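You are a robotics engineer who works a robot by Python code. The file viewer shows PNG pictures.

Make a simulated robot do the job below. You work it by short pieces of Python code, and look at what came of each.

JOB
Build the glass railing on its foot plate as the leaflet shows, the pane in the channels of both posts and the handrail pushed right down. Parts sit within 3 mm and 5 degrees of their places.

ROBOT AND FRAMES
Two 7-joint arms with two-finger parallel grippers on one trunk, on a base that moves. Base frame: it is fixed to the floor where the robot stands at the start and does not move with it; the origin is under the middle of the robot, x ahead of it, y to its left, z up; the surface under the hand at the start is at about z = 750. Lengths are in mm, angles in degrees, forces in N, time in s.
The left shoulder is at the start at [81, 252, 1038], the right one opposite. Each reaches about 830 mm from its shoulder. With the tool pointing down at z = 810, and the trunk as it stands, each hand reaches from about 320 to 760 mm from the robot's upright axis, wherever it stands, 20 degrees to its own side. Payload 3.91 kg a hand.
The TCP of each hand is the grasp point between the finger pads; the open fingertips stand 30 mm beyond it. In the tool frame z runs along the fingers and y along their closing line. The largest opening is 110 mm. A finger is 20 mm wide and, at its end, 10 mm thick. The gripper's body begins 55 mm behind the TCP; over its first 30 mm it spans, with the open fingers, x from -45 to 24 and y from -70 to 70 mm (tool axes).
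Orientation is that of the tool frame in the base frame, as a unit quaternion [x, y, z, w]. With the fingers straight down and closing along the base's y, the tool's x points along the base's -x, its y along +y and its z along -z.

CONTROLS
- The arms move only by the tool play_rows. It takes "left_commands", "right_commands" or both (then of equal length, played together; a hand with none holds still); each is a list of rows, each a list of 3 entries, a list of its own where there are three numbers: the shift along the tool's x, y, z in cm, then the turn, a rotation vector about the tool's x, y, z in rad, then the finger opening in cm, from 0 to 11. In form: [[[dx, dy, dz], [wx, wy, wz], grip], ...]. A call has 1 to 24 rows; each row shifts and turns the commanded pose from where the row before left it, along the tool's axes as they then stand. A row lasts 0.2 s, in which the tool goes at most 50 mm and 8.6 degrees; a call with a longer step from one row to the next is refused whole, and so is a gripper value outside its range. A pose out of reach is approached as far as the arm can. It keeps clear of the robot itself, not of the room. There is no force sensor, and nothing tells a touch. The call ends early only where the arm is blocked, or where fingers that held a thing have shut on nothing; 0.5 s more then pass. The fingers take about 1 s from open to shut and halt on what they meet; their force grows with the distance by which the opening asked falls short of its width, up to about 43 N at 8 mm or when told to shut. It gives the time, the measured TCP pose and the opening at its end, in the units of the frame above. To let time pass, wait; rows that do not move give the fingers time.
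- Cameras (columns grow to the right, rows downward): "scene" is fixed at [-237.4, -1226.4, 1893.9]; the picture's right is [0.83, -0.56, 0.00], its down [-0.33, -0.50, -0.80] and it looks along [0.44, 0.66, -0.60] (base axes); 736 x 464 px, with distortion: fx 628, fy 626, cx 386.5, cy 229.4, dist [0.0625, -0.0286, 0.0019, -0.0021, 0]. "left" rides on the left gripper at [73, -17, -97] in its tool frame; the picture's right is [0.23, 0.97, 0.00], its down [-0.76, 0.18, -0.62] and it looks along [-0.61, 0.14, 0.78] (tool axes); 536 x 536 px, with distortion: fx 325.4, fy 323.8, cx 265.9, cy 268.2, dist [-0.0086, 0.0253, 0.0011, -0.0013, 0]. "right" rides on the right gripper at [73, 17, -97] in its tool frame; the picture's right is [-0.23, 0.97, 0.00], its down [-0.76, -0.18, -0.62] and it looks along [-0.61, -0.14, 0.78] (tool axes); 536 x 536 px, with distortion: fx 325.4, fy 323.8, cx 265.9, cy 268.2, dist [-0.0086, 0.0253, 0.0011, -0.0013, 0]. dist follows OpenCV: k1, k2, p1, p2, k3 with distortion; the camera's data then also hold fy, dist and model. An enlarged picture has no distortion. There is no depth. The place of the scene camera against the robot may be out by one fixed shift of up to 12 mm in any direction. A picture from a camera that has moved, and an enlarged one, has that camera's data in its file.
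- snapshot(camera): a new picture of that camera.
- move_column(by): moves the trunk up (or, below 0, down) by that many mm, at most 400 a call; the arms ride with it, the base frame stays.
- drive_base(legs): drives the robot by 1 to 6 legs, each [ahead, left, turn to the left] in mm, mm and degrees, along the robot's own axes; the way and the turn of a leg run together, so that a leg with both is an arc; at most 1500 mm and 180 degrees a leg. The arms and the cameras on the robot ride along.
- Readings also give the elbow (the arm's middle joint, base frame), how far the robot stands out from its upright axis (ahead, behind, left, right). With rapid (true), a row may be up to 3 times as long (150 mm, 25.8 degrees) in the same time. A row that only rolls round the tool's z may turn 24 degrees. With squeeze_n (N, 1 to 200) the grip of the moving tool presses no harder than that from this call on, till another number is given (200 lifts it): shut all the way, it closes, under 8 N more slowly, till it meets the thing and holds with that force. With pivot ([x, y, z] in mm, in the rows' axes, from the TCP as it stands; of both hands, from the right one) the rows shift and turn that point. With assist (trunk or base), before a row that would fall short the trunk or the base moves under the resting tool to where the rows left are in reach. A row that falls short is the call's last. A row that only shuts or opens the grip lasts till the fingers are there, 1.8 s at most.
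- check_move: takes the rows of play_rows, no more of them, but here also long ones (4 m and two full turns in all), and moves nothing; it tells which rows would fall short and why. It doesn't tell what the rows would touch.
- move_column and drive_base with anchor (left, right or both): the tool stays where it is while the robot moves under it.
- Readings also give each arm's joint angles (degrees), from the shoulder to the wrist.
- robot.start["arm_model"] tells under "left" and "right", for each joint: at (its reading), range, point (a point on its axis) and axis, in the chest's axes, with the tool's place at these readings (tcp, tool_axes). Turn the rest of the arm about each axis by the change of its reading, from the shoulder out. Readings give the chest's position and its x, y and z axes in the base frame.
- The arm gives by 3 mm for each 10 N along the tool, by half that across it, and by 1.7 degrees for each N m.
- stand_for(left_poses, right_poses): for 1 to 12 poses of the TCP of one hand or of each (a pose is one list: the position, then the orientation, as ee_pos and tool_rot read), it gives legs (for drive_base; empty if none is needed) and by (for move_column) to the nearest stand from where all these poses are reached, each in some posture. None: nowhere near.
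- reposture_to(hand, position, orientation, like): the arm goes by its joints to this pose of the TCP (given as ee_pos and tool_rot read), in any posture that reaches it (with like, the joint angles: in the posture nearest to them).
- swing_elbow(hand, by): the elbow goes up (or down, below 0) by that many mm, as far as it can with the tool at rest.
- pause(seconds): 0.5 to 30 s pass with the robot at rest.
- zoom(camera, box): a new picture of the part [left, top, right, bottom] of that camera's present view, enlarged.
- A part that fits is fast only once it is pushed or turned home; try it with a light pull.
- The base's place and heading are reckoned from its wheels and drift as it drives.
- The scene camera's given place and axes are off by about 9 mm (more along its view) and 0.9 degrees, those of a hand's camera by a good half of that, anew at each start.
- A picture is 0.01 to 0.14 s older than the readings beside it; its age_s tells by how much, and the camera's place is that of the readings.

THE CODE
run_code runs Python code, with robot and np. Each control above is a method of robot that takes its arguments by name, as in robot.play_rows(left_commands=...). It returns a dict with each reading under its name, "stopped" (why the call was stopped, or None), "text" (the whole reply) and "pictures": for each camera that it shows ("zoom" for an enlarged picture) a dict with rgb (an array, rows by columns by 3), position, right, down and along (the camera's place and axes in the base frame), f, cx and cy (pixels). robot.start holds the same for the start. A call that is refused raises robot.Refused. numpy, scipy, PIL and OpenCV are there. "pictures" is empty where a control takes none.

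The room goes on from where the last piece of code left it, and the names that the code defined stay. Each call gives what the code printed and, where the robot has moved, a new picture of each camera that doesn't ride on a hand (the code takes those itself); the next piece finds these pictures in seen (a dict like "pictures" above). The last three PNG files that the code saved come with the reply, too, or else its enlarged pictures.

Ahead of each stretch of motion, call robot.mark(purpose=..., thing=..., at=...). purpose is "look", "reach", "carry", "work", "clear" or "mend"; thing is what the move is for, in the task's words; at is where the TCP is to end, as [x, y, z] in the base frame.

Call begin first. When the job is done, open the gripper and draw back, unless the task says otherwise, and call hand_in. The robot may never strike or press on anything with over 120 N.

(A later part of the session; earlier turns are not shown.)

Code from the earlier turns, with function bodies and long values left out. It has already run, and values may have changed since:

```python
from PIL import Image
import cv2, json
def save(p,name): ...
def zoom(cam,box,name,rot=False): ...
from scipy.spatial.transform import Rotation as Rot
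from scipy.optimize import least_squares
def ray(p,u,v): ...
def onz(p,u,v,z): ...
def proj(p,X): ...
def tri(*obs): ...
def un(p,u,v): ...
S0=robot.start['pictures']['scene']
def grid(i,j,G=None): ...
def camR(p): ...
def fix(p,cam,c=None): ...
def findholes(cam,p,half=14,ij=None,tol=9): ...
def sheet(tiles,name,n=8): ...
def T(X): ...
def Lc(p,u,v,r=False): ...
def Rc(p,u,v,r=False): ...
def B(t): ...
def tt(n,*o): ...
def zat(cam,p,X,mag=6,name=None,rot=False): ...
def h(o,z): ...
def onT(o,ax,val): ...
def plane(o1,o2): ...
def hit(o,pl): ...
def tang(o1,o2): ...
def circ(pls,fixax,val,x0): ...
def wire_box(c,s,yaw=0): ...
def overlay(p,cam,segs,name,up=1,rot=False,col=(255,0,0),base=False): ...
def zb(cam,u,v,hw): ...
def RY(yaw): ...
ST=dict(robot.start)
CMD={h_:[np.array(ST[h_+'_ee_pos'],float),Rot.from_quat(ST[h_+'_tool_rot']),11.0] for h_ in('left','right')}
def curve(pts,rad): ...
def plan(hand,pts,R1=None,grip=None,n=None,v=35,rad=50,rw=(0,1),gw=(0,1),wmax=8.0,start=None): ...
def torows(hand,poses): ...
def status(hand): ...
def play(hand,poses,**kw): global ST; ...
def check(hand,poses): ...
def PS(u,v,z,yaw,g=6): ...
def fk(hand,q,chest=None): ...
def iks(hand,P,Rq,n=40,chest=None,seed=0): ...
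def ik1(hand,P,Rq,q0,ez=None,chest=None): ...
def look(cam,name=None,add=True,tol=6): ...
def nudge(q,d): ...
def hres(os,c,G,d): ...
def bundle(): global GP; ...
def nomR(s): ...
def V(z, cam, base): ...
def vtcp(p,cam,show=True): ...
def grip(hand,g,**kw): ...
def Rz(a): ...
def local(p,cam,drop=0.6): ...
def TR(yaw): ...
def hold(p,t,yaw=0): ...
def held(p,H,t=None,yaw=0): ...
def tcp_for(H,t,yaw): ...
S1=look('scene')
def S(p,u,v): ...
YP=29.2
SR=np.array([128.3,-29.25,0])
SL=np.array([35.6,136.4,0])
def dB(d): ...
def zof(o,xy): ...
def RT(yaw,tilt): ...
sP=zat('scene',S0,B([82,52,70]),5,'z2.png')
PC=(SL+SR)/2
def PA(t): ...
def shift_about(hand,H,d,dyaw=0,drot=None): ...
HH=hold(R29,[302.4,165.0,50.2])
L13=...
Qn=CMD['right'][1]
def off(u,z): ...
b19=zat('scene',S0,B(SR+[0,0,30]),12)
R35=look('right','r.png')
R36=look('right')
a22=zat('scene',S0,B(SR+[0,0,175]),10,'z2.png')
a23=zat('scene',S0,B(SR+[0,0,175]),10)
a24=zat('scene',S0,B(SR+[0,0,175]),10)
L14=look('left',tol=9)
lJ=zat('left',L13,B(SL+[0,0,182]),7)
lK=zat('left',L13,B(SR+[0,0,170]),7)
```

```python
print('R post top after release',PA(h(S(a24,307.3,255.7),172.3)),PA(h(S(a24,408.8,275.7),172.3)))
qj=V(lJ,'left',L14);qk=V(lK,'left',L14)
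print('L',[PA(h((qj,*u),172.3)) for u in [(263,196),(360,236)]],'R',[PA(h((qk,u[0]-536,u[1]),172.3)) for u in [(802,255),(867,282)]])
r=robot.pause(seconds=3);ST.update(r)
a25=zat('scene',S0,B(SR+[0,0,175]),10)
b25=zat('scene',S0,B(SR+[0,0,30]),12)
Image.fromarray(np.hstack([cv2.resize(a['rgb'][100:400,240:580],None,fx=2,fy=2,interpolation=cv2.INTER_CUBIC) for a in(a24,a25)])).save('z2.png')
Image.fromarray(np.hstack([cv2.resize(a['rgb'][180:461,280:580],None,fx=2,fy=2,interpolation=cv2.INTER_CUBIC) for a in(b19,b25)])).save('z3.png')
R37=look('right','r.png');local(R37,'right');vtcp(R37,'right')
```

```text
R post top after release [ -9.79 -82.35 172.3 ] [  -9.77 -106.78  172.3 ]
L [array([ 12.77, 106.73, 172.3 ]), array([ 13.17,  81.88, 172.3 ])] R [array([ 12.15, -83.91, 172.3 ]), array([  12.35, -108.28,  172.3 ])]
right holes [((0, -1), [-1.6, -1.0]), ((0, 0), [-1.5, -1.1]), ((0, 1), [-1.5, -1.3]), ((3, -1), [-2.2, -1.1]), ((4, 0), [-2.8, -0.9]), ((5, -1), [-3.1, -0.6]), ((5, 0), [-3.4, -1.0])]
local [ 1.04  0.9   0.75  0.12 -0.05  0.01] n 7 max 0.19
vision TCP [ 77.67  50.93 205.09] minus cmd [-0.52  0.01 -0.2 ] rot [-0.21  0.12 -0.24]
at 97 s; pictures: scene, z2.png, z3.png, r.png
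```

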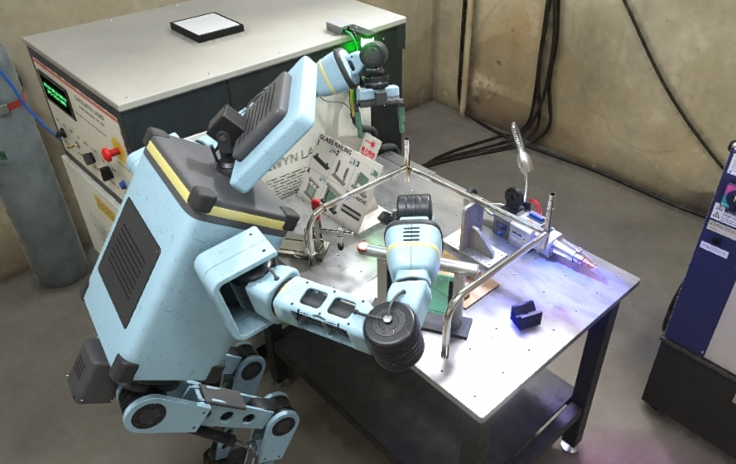

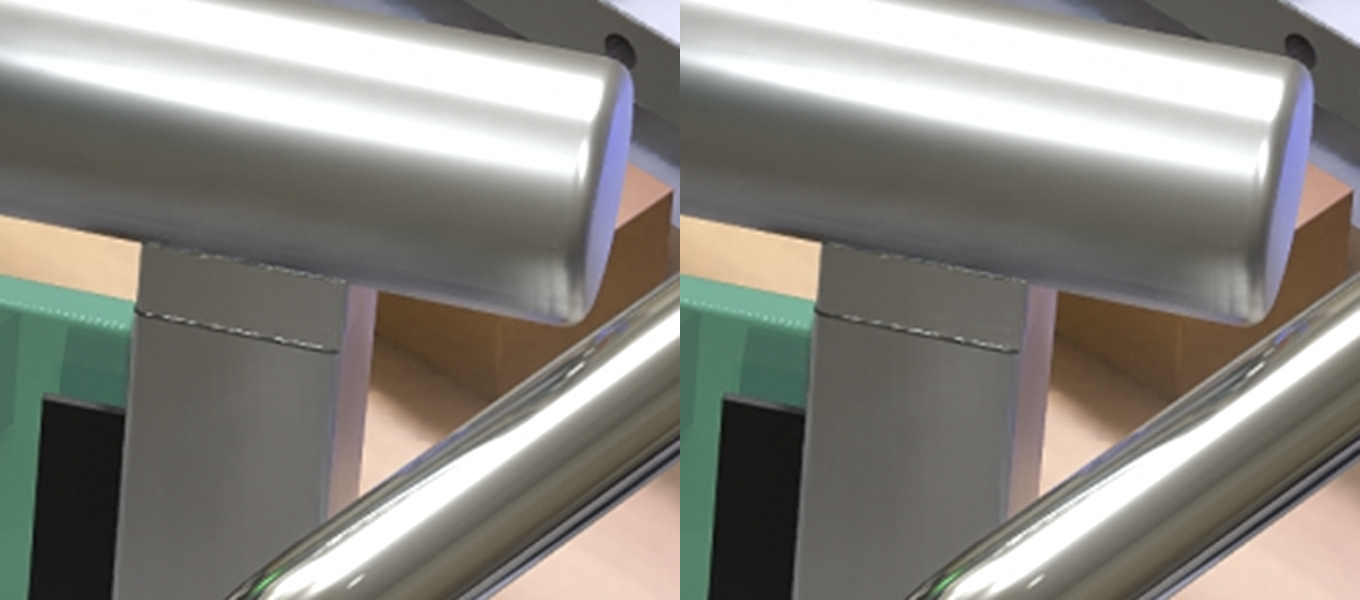

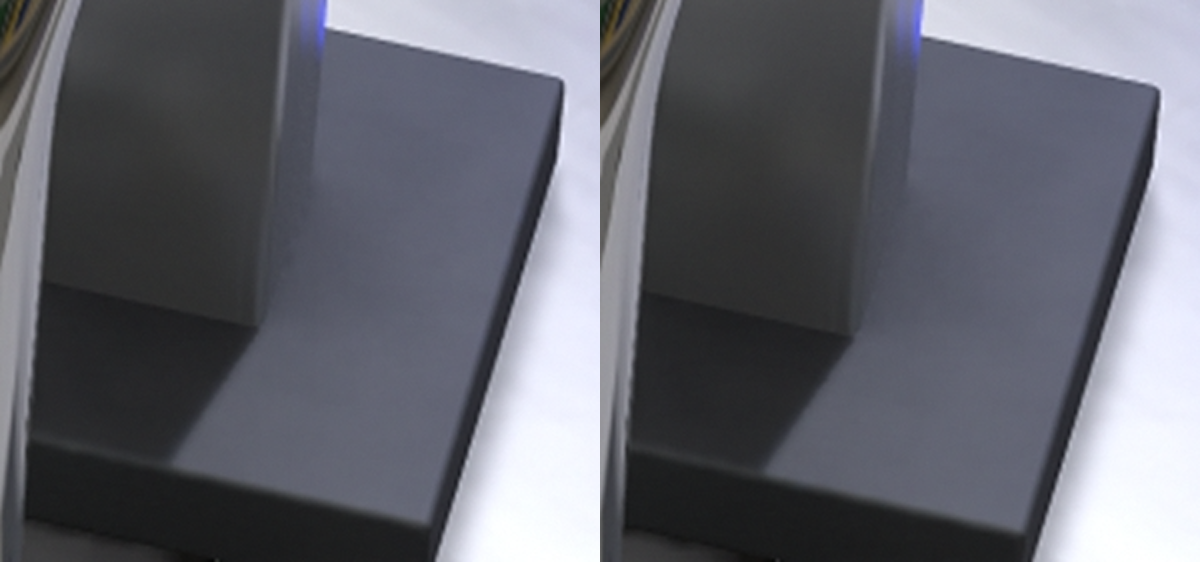

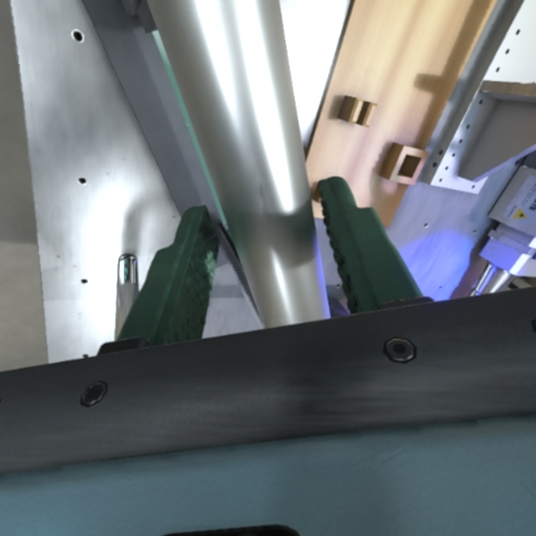

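```python
L15=look('left',tol=9);L15['holes']=[o for o in L15['holes'] if o['ij'] not in[(4,0),(4,-1),(5,1),(1,-2),(0,4),(3,0)]];local(L15,'left',0.3)
lM=zat('left',L15,B(SL+[0,0,15]),7);lN=zat('left',L15,B(SR+[0,0,15]),7)
Image.fromarray(np.hstack([lM['rgb'],lN['rgb']])).save('z1.png')
sT=zat('scene',S0,B(SR+[0,0,10]),11,'z2.png')
rV=zoom('right',[60,0,380,320],'z3.png')
print('older scene view, plate top corners (z if level in plan):')
for n,uv,o in [('near-left',(102,305),[-35,130]),('far-left',(146,220),[35,130]),('far-right',(627,323),[35,-130]),('near-right',(599,415),[-35,-130])]:
    print(n,zof(S(sP,*uv),PC+Rz(YP).apply(o+[0])))
```

```text
left holes [((0, 2), [1.0, -3.0]), ((1, -2), [0.5, -4.2]), ((1, 1), [0.7, -3.6]), ((1, 2), [0.9, -3.2]), ((1, 4), [1.1, -3.2]), ((2, -2), [0.6, -4.6]), ((2, -1), [0.6, -4.0]), ((2, 4), [1.0, -3.2]), ((3, 4), [0.9, -3.2]), ((4, -2), [0.8, -5.0]), ((4, -1), [1.7, -7.8]), ((5, 0), [1.1, -4.3]), ((5, 1), [0.6, -4.1]), ((5, 2), [1.0, -3.6]), ((5, 3), [1.0, -3.3]), ((6, -2), [1.5, -5.6])]
local [-0.96  2.52  0.35  0.08  0.08  0.01] n 13 max 0.15
older scene view, plate top corners (z if level in plan):
near-left (np.float64(13.39), array([ 0.63, -0.53]))
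far-left (np.float64(11.01), array([ 0.85, -0.75]))
far-right (np.float64(10.85), array([-0.18,  0.25]))
near-right (np.float64(13.43), array([-0.2 ,  0.27]))
at 97 s; pictures: z1.png, z2.png, z3.png
```

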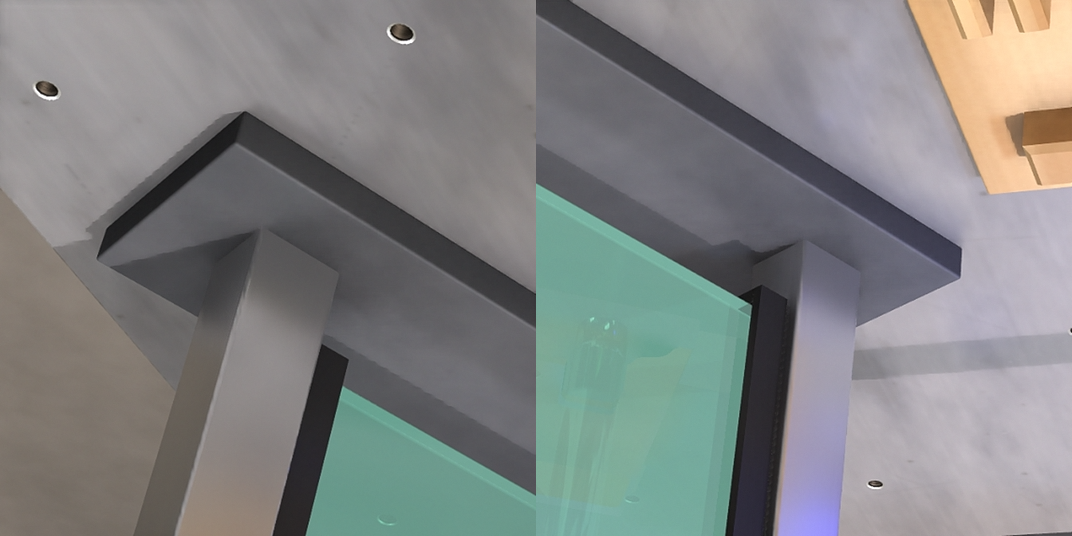

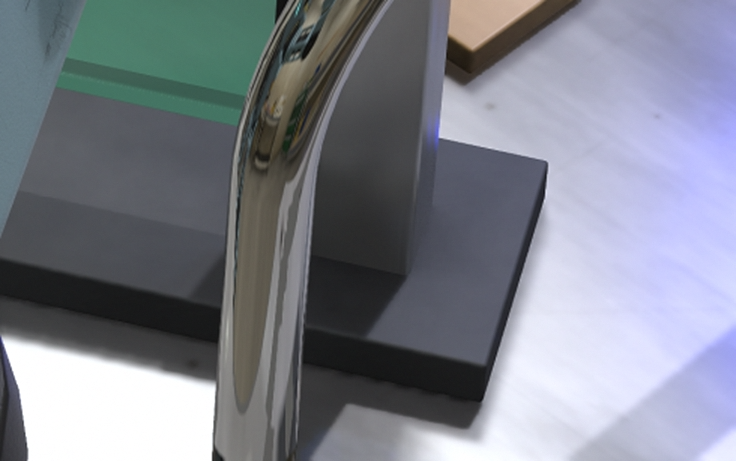

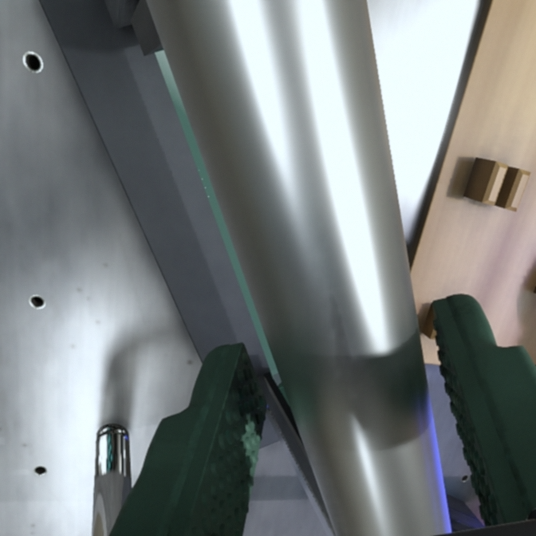

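```python
qm=V(lM,'left',L15);qn=V(lN,'left',L15);qs=V(sT,'scene',S1);qv=V(rV,'right',R37);qj=V(lJ,'left',L15);qk=V(lK,'left',L15)
a,b,t0,t1=34.75,129.75,0.25,11.75
pts=[((qm,244,110),[a,b,t0]),((qm,237,141),[a,b,t1]),((qm,97,259),[-a,b,t1]),((qm,104,230),[-a,b,t0]),((qn,426,249),[a,-b,t0]),((qn,425,279),[a,-b,t1]),((qs,548,161),[a,-b,t1]),((qs,488,367),[-a,-b,t1]),((qs,482,402),[-a,-b,t0])]
def W(x,m): return B(PC+Rz(YP).apply(x[:3]+Rot.from_rotvec(np.radians(x[3:6])).apply(m)))
def rres(o,X):
    p,d=ray(*o);e=X-p;return e-d*(e@d)
pe=plane((qv,39,0),(qv,200,358))
f=lambda x: np.concatenate([rres(o,W(x,m)) for o,m in pts]+[[(W(x,[-35,y,11.5])-pe[0])@pe[1] for y in(60,-60)]])
s=least_squares(f,np.zeros(6));xp=s.x;print('plate pose',xp,'rms',s.fun.std(),'sd',s.fun.std()*1.5*np.sqrt(np.diag(np.linalg.inv(s.jac.T@s.jac))))
def inP(X): return Rot.from_rotvec(np.radians(xp[3:])).inv().apply(PA(T(X))-xp[:3])
def onP(o,z):
    p,d=ray(*o);p0=inP(p);d0=inP(p+d)-p0;return p0+d0*(z-p0[2])/d0[2]
print('moved',np.linalg.norm((T(W(xp,[0,0,0]))-[82.6,3.7,0])[:2]),'yaw',YP+xp[5]-.1)
print('feet',onP((qm,261,228),12),onP((qm,339,273),12),onP((qn,269,239),12),onP((qn,324,270),12),onP((qs,408,276),12))
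print('tops',onP((qj,263,196),172),onP((qj,360,236),172),onP((qk,266,255),172),onP((qk,331,282),172),onP(S(a24,307.3,255.7),172),onP(S(a24,408.8,275.7),172))
pls=[plane((qv,146,0),(qv,283,385)),plane((qv,367,0),(qv,452,535))]
for y in (40,-10):
    s2=least_squares(lambda c:[abs((W(xp,[c[0],y,c[1]])-p)@n)-16 for p,n in pls],[0,194]);print('rail axis across,height at',y,s2.x)
```

```text
plate pose [-1.58  0.06  1.02 -0.05  1.27 -0.24] rms 0.24987706546225094 sd [0.23 0.16 0.23 0.1  0.31 0.1 ]
moved 49.199981826727665 yaw 28.862942803303827
feet [ 11.85 107.33  12.  ] [12.49 82.95 12.  ] [ 12.77 -82.3   12.  ] [  13.63 -105.62   12.  ] [ -12.58 -107.1    12.  ]
tops [ 10.96 106.9  172.  ] [ 11.48  82.1  172.  ] [ 11.46 -83.16 172.  ] [  11.79 -107.45  172.  ] [-12.87 -82.82 172.  ] [ -12.78 -107.23  172.  ]
rail axis across,height at 40 [ -0.43 192.91]
rail axis across,height at -10 [ -0.31 192.59]
at 97 s; pictures: none, as the robot has not moved
```

```python
P0,Q0,_=CMD['right'];tz=Q0.apply([0,0,1]);Pe=P0-tz*70+[0,0,55]
robot.mark(purpose='clear',thing='handrail',at=Pe.tolist())
p_=plan('right',[P0-tz*70,Pe],grip=11.0,gw=(.5,1),rad=30,n=8)
t_=robot.check_move(right_commands=torows('right',p_))['text'];print(t_)
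if 'every row' in t_:
    play('right',p_)
    a26=zat('scene',S0,B(SR+[0,0,175]),10)
    print('change at right joint (px)',cv2.phaseCorrelate(a25['rgb'][130:330,270:540].mean(2),a26['rgb'][130:330,270:540].mean(2)))
    zoom('left',[125,190,305,370],'z1.png',True)
    zoom('scene',[280,130,640,400],'z2.png')
    save(robot.snapshot(camera='right')['pictures']['right'],'r.png')
```

```text
every row is in reach
right t 98.9 T [ 56.76  39.76 325.15] err [-0.63  0.36 -0.98] rot err [-0.27  0.02 -0.21] gap 110.1 
  q [146.8, 68.0, -76.1, 115.4, -70.4, 98.0, -76.1] elbow [218.6, -551.0, 1102.4] chest [65.1, -1.0, 1047.5] stopped None
change at right joint (px) ((0.11837629418965889, -0.017218873981519778), 0.8872116305986321)
at 99 s; pictures: scene, z1.png, z2.png, r.png
```

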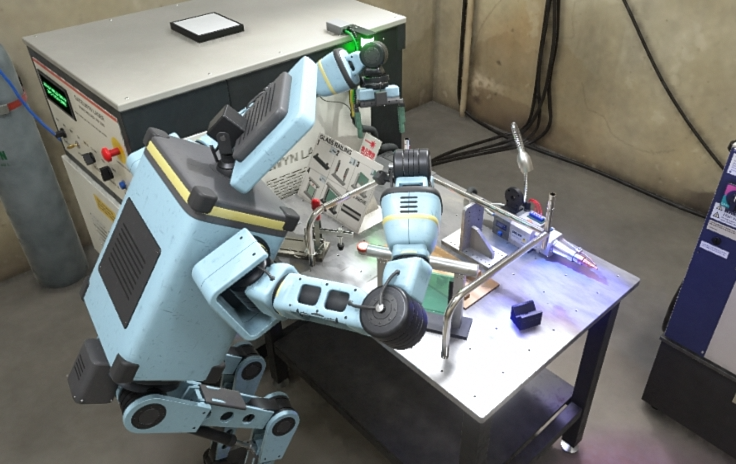

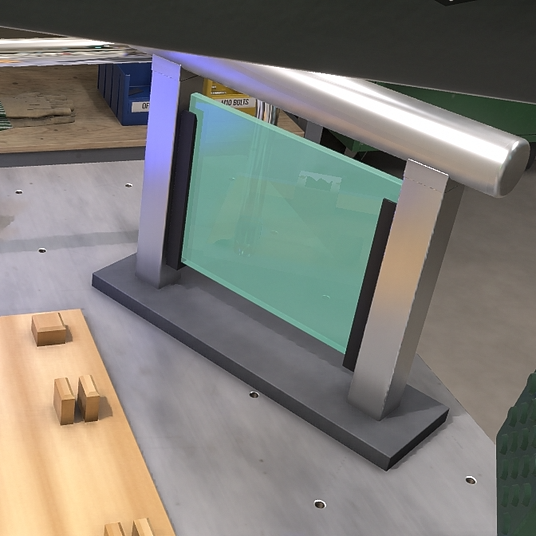

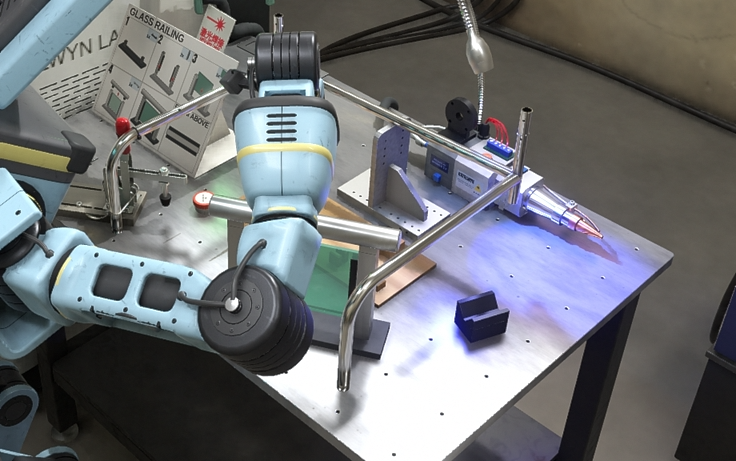

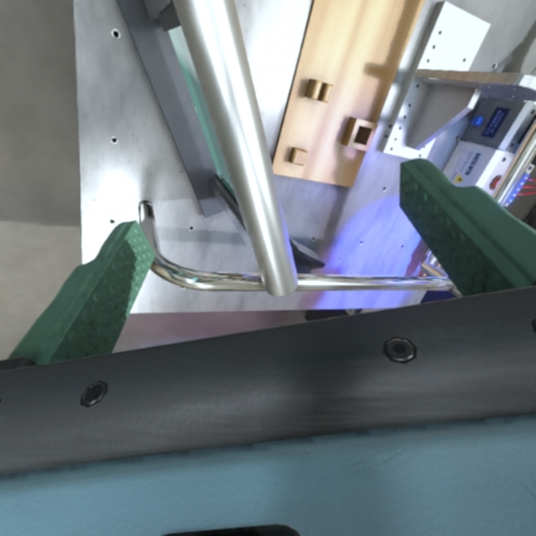

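Request:
hand_in()

```text
Handed in.
```

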